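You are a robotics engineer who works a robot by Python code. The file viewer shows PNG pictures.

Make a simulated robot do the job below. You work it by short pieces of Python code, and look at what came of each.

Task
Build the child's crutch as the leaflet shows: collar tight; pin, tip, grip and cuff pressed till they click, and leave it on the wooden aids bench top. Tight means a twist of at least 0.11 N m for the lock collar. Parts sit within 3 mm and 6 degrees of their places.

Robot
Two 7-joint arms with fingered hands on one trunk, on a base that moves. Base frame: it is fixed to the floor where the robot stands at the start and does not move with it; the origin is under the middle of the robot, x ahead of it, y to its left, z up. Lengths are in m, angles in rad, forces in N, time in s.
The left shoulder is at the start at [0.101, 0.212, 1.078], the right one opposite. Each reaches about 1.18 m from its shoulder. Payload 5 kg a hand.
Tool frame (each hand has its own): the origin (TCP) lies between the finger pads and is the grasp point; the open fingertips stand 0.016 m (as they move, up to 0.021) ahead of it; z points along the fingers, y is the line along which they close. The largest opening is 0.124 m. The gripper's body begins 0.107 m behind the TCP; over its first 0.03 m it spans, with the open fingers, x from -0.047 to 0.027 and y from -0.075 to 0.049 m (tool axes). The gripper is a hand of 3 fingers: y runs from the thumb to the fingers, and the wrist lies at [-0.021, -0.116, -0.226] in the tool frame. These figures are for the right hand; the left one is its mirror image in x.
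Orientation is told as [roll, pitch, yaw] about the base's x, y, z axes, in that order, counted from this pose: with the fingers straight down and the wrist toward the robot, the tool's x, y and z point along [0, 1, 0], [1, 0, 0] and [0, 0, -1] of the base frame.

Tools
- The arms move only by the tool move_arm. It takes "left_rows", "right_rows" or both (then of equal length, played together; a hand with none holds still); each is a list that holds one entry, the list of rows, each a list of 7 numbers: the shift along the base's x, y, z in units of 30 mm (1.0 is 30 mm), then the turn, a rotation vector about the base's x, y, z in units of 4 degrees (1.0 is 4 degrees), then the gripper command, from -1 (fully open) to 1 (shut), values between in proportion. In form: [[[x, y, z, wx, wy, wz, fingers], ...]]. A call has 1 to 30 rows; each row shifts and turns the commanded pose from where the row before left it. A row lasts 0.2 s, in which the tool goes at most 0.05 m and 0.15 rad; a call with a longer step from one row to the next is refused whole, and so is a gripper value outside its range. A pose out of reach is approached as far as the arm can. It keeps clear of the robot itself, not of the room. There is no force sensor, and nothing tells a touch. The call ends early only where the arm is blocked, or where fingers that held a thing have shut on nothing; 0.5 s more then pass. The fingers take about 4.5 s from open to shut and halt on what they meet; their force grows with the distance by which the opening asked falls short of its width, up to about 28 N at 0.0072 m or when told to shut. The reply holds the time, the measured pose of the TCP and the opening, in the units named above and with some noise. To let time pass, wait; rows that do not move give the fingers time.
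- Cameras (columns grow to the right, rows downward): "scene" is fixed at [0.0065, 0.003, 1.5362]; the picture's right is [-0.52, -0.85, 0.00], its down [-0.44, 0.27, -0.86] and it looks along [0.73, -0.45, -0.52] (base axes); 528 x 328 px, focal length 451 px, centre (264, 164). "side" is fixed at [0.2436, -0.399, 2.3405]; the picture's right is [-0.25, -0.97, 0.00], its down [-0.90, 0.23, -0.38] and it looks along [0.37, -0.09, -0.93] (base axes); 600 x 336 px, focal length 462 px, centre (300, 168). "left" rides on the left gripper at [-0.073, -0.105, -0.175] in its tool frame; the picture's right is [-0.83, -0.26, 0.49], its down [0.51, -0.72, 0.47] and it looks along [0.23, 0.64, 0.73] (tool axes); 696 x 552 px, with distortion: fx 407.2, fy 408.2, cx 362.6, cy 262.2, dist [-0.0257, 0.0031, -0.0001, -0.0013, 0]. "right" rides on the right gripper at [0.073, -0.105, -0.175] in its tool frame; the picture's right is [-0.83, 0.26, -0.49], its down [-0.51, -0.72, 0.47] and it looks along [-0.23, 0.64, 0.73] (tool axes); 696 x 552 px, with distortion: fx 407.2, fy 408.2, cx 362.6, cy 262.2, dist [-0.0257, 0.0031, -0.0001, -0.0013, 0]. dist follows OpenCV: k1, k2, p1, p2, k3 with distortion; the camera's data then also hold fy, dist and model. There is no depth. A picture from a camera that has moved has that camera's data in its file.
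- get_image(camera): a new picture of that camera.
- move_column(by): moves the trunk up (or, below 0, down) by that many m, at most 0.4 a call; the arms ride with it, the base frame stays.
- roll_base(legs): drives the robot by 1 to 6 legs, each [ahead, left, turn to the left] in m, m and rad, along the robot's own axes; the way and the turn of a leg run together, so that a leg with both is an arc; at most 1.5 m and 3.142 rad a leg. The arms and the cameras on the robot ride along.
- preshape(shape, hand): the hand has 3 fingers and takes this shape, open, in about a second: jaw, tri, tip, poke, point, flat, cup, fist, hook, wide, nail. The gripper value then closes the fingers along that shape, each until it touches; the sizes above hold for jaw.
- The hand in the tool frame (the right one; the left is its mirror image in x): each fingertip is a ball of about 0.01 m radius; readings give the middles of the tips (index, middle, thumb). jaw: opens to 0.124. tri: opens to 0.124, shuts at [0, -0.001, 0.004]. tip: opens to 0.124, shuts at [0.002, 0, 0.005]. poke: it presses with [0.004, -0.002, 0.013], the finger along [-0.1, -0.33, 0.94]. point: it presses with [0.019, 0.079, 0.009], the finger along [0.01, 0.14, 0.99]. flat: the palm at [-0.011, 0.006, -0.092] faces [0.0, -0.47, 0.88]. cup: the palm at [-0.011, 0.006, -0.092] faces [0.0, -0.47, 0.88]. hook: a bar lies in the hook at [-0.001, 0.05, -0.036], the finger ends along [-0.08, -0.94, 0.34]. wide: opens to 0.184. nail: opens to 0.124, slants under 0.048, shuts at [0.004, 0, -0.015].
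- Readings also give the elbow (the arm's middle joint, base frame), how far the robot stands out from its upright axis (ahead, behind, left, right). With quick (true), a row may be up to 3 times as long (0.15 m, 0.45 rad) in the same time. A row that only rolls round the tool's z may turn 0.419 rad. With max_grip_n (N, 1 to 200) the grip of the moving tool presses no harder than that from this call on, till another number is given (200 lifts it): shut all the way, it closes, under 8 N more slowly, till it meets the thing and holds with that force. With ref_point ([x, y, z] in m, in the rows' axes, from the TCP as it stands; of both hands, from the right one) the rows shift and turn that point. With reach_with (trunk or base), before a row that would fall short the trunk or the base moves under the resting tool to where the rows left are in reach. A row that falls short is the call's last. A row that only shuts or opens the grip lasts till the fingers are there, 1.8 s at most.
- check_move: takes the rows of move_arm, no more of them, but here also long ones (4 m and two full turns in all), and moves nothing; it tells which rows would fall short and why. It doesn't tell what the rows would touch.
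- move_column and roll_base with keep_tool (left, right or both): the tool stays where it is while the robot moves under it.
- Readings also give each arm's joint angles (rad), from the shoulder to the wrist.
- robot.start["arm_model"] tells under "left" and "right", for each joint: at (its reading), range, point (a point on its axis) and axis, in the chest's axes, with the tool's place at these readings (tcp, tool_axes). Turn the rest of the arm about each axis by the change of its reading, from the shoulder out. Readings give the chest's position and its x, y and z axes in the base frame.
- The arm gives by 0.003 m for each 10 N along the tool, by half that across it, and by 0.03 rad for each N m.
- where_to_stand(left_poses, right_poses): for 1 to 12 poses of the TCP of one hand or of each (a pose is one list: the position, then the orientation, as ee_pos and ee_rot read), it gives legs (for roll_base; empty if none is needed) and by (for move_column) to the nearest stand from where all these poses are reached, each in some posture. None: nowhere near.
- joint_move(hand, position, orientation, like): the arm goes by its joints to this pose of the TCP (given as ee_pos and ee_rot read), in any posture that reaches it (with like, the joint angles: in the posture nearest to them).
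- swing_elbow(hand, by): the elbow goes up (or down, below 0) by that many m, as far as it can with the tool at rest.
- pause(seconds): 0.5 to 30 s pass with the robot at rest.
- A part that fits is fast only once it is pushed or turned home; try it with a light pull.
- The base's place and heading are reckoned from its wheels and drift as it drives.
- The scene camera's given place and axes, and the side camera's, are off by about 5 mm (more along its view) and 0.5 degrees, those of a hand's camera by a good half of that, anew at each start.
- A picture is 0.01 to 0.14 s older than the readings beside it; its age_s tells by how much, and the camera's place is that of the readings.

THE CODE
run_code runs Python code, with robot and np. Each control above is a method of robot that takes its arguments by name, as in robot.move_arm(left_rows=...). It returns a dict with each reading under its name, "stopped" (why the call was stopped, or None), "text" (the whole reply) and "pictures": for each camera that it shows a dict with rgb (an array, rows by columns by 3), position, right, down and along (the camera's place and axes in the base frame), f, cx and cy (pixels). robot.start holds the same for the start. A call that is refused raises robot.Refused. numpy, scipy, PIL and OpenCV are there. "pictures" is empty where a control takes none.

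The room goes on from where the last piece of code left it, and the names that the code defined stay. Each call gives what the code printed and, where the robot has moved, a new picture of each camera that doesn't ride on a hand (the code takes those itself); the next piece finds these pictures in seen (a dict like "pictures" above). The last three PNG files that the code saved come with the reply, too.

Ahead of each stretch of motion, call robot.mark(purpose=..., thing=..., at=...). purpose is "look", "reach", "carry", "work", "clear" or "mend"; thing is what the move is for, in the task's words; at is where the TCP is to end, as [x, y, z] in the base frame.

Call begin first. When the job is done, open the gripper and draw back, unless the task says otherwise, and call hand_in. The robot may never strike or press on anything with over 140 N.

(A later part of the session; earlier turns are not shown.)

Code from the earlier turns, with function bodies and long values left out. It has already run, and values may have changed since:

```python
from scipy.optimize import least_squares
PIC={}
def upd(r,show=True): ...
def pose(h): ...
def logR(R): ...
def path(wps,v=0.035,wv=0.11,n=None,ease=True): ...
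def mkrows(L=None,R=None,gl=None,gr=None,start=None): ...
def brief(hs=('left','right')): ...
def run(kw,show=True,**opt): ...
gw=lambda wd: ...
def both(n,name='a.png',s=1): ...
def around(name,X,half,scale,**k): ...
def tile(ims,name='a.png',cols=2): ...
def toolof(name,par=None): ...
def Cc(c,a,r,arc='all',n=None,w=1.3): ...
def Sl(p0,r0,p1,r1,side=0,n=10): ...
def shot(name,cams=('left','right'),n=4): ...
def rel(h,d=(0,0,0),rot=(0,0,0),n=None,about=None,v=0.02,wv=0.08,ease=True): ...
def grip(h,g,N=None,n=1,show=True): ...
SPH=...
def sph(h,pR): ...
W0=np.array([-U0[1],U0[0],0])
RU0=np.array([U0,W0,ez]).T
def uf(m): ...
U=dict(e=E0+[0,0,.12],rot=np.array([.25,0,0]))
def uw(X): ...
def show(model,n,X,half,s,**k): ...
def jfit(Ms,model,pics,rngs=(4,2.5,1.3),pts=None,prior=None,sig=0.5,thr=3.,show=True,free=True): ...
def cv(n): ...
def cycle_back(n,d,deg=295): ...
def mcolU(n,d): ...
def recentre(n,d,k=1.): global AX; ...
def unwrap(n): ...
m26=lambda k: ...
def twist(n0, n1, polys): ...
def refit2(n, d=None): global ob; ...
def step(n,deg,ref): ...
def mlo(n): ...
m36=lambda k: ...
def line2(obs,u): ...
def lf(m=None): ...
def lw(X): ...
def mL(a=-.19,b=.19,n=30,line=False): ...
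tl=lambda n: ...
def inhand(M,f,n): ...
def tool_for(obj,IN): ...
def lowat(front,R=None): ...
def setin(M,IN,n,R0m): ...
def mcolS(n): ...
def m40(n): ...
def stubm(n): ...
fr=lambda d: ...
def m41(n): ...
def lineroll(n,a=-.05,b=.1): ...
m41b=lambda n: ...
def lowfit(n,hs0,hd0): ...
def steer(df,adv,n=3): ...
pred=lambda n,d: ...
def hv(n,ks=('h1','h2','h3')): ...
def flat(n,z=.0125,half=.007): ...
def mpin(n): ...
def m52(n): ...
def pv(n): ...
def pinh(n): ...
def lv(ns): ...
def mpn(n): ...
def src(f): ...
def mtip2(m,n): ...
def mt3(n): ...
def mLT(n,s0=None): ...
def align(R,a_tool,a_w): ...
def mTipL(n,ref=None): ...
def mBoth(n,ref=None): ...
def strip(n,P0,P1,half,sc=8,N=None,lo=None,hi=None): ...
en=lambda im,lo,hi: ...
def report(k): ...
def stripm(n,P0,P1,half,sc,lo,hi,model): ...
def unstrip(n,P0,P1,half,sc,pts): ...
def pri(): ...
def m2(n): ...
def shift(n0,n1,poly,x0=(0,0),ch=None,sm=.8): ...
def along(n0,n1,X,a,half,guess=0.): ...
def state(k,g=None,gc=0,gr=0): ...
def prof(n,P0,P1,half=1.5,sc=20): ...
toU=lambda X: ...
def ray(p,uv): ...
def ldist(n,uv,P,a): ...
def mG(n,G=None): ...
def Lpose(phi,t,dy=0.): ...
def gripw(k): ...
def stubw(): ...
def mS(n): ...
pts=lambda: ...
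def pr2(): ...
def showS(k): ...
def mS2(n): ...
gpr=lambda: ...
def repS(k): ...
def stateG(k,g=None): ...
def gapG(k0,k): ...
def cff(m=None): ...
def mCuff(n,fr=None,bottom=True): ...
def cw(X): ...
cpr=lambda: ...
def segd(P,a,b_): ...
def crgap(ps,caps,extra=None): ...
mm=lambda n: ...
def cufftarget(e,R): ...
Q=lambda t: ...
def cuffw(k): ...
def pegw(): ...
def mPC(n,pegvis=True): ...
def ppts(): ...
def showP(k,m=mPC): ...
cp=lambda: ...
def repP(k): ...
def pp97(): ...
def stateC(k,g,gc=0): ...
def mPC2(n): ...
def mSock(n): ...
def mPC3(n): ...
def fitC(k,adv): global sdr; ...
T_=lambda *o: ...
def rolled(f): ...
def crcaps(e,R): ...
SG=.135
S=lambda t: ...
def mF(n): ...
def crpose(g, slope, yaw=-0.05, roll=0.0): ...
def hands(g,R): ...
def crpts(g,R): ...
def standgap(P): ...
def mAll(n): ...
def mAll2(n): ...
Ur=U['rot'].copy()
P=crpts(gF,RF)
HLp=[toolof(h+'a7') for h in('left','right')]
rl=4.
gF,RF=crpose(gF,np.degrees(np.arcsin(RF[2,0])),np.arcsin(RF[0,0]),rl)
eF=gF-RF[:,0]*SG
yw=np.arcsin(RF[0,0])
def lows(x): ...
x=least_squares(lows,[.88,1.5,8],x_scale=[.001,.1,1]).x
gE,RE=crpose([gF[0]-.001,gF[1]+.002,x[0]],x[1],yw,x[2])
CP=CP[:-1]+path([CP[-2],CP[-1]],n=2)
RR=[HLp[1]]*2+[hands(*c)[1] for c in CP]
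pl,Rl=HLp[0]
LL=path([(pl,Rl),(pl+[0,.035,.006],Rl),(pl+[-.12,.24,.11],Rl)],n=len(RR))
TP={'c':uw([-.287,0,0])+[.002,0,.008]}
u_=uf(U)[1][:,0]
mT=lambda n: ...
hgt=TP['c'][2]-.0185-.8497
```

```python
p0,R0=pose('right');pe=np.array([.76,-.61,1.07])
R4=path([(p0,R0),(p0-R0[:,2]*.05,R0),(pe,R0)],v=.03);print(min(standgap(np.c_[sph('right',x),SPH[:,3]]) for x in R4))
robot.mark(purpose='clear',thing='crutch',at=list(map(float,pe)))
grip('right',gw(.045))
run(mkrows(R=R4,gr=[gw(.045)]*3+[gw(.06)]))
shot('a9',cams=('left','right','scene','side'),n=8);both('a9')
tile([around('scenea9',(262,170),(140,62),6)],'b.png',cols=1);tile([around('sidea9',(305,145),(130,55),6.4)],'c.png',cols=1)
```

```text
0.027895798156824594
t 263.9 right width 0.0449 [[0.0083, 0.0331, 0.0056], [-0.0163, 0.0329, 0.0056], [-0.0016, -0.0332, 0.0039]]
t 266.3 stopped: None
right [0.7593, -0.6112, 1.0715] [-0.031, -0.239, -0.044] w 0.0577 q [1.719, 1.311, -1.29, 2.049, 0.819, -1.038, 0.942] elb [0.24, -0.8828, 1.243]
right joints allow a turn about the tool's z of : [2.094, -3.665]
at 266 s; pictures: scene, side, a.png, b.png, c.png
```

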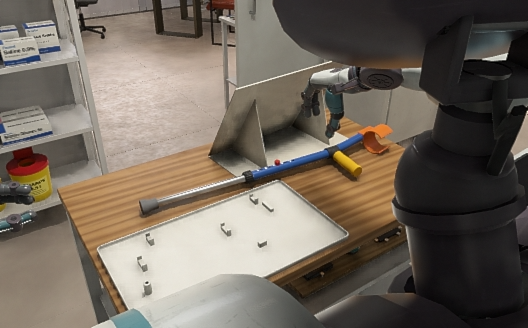

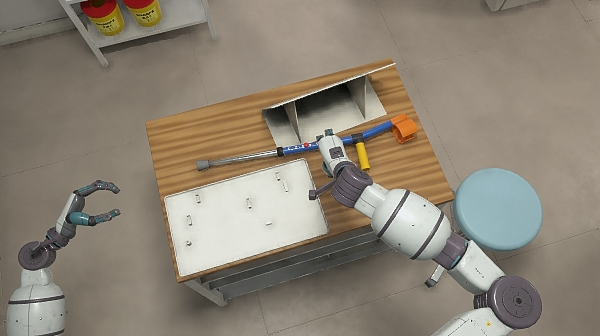

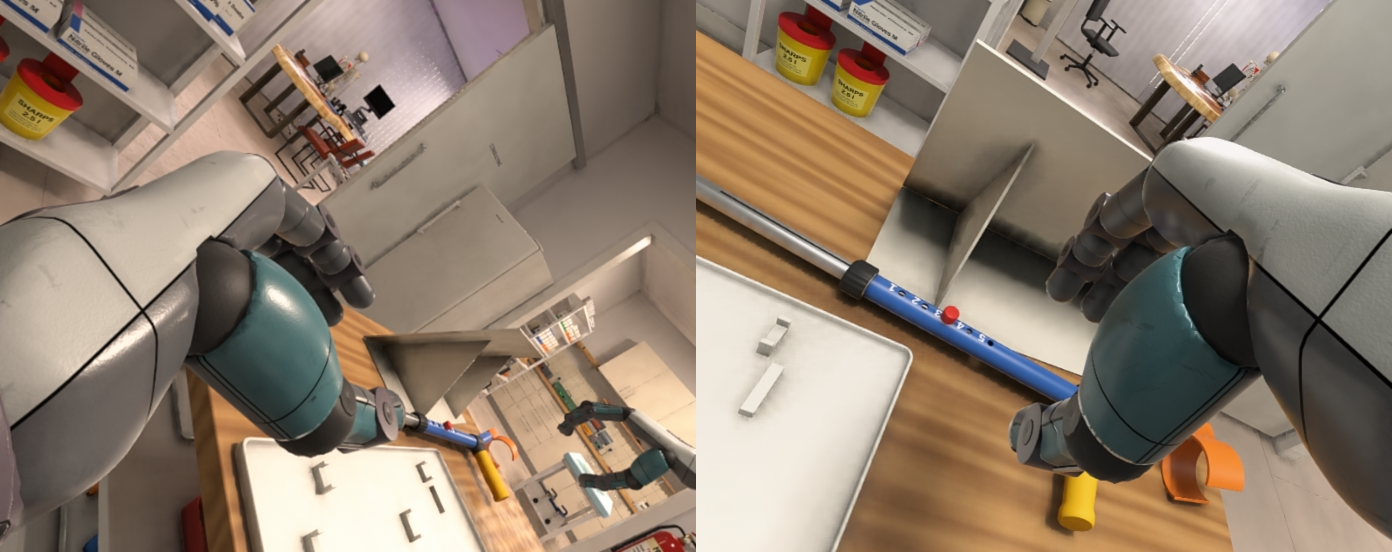

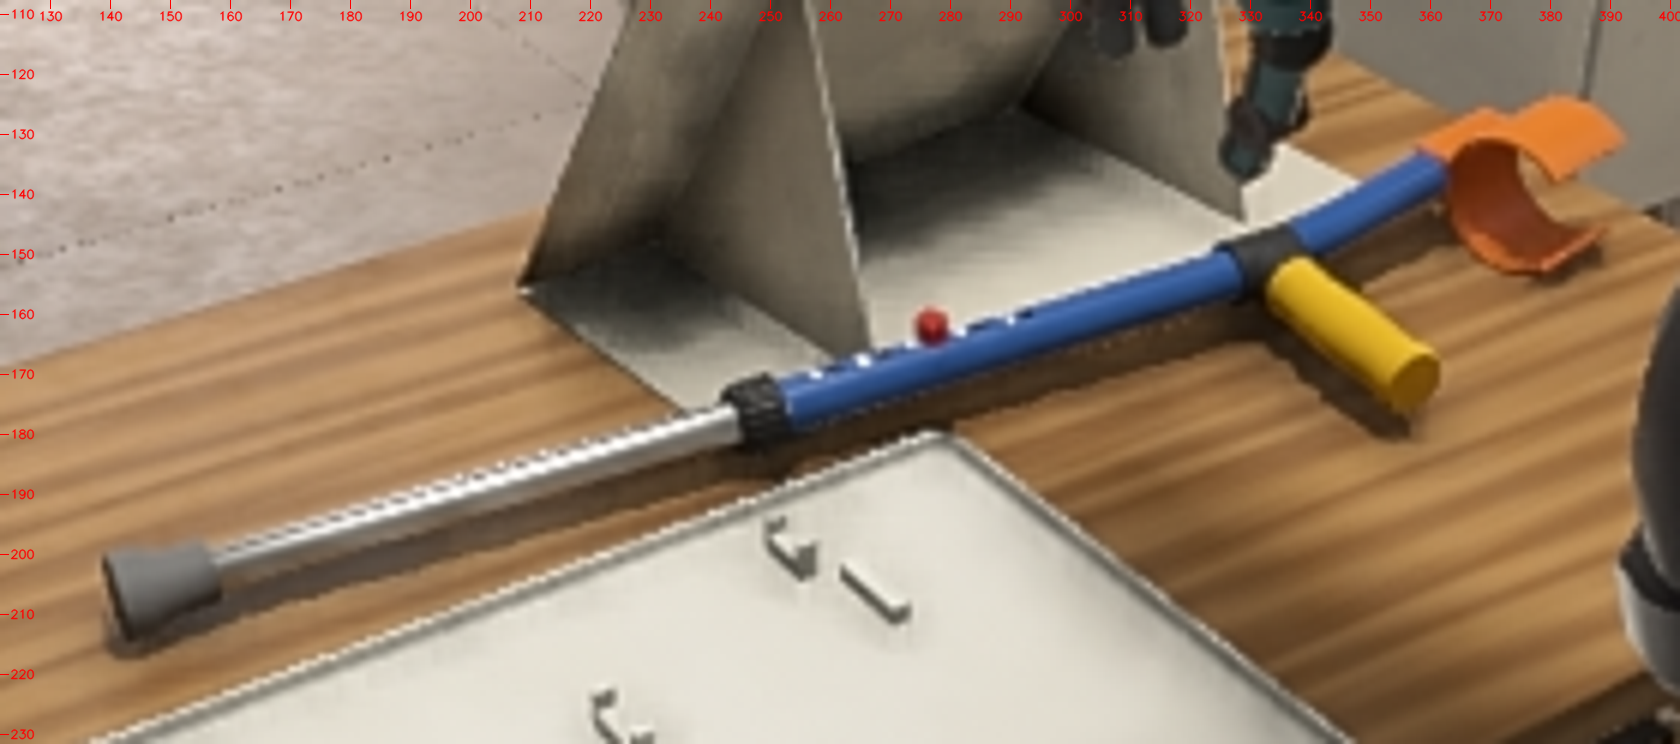

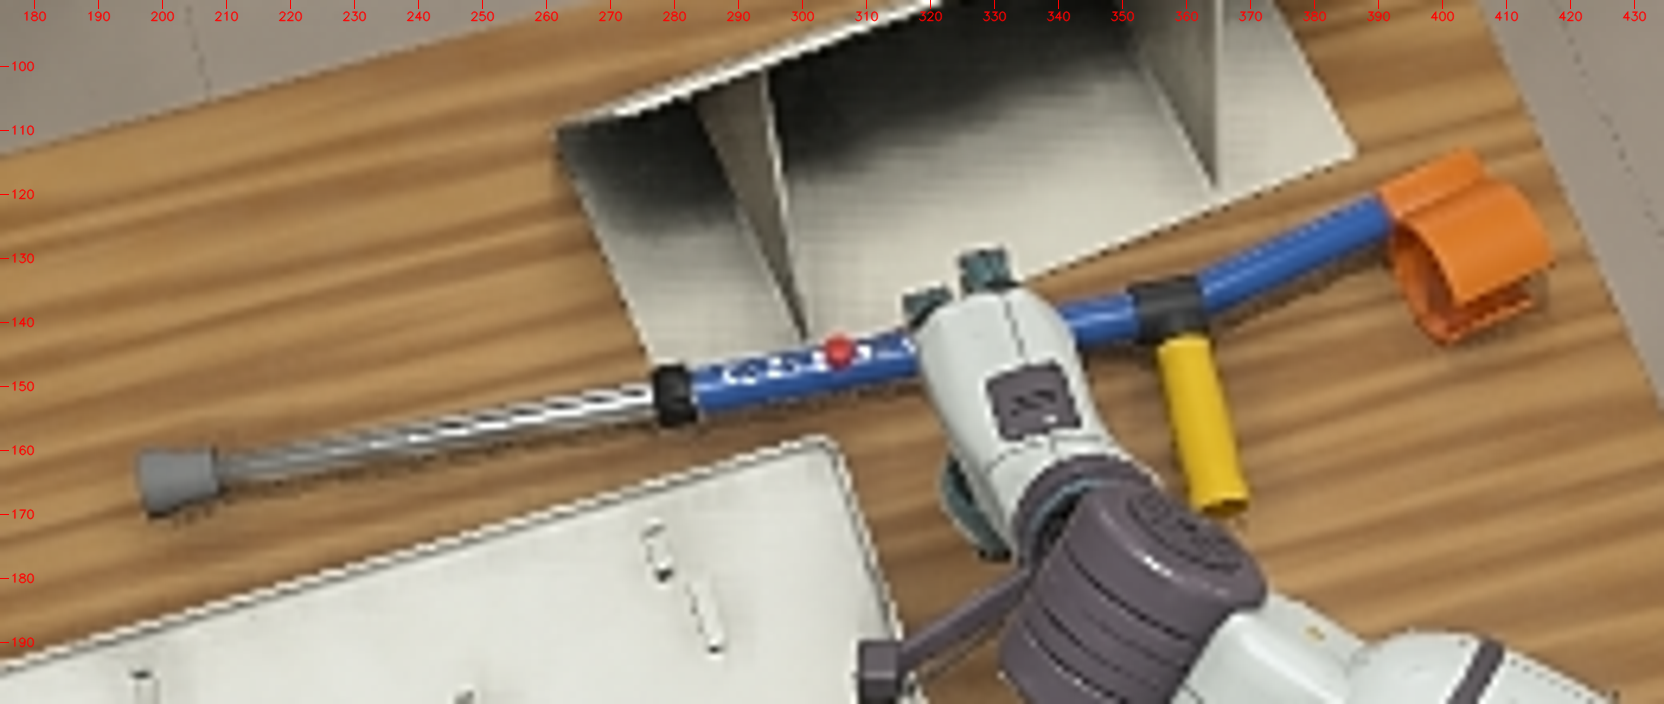

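```python
upd(robot.pause(seconds=2),False)
shot('b0',cams=('right','scene','side'),n=6)
print('grip end',shift('scenea9','sceneb0',(348,162,366,180)).round(2),'cuff',shift('scenea9','sceneb0',(362,122,394,152)).round(2),'tip',shift('scenea9','sceneb0',(136,196,160,217)).round(2))
first=[k for k in PIC if k.startswith('side')][0];print(first,'stand',shift(first,'sideb0',(258,100,285,120)).round(2),'tray',shift(first,'sideb0',(170,255,200,282)).round(2),'stool',shift(first,'sideb0',(500,165,545,215)).round(2))
tile([around('right71',(60,215),(60,55),4.6,gain=1.8),around('righta8',(140,222),(66,60),4.2,gain=1.8),around('rightb0',(205,298),(75,55),3.7,gain=1.4)],'a.png',cols=3)
```

```text
grip end [0. 0.] cuff [-0. -0.] tip [-0.  0.]
side0 stand [-0.04  0.06] tray [ 1.18 -0.4 ] stool [-0. -0.]
at 268 s; pictures: scene, side, a.png
```

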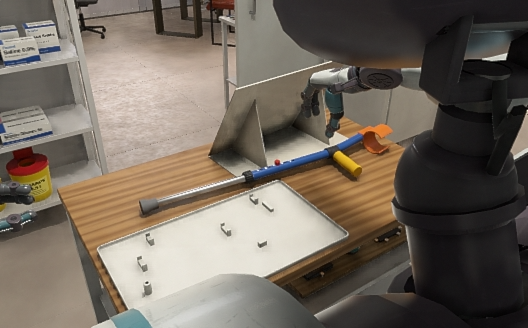

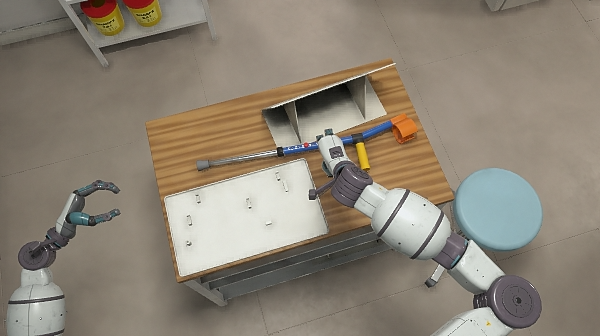

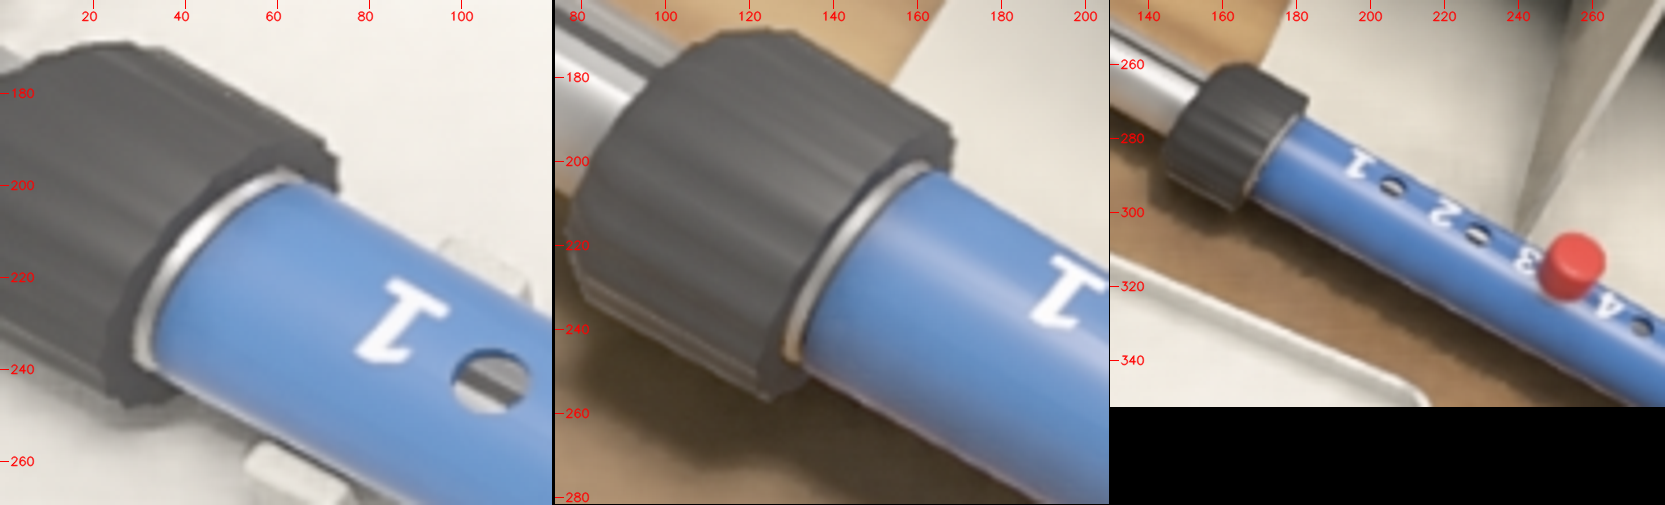

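```python
print([shift(a_,'sideb0',bx).round(2) for a_ in(first,'side70') for bx in((170,255,200,282),(315,222,335,240),(160,190,176,204))])
tile([around(n,(248,215),(95,70),4.3) for n in(first,'sideb0')],'a.png')
```

```text
[array([ 1.18, -0.4 ]), array([-0.87,  0.17]), array([ 1.25, -0.43]), array([ 0.85, -0.3 ]), array([-0.63,  0.15]), array([0.26, 0.08])]
at 268 s; pictures: a.png
```

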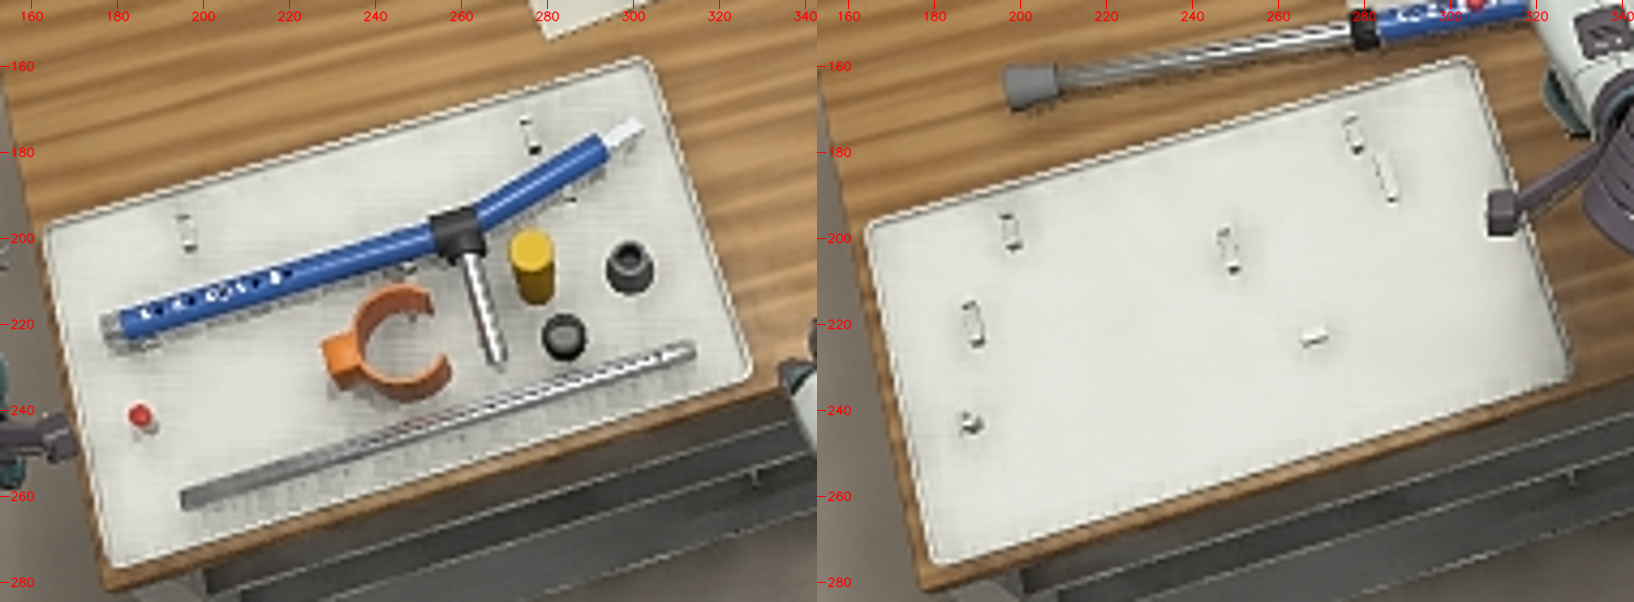

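Request:
hand_in()

```text
Handed in.
```

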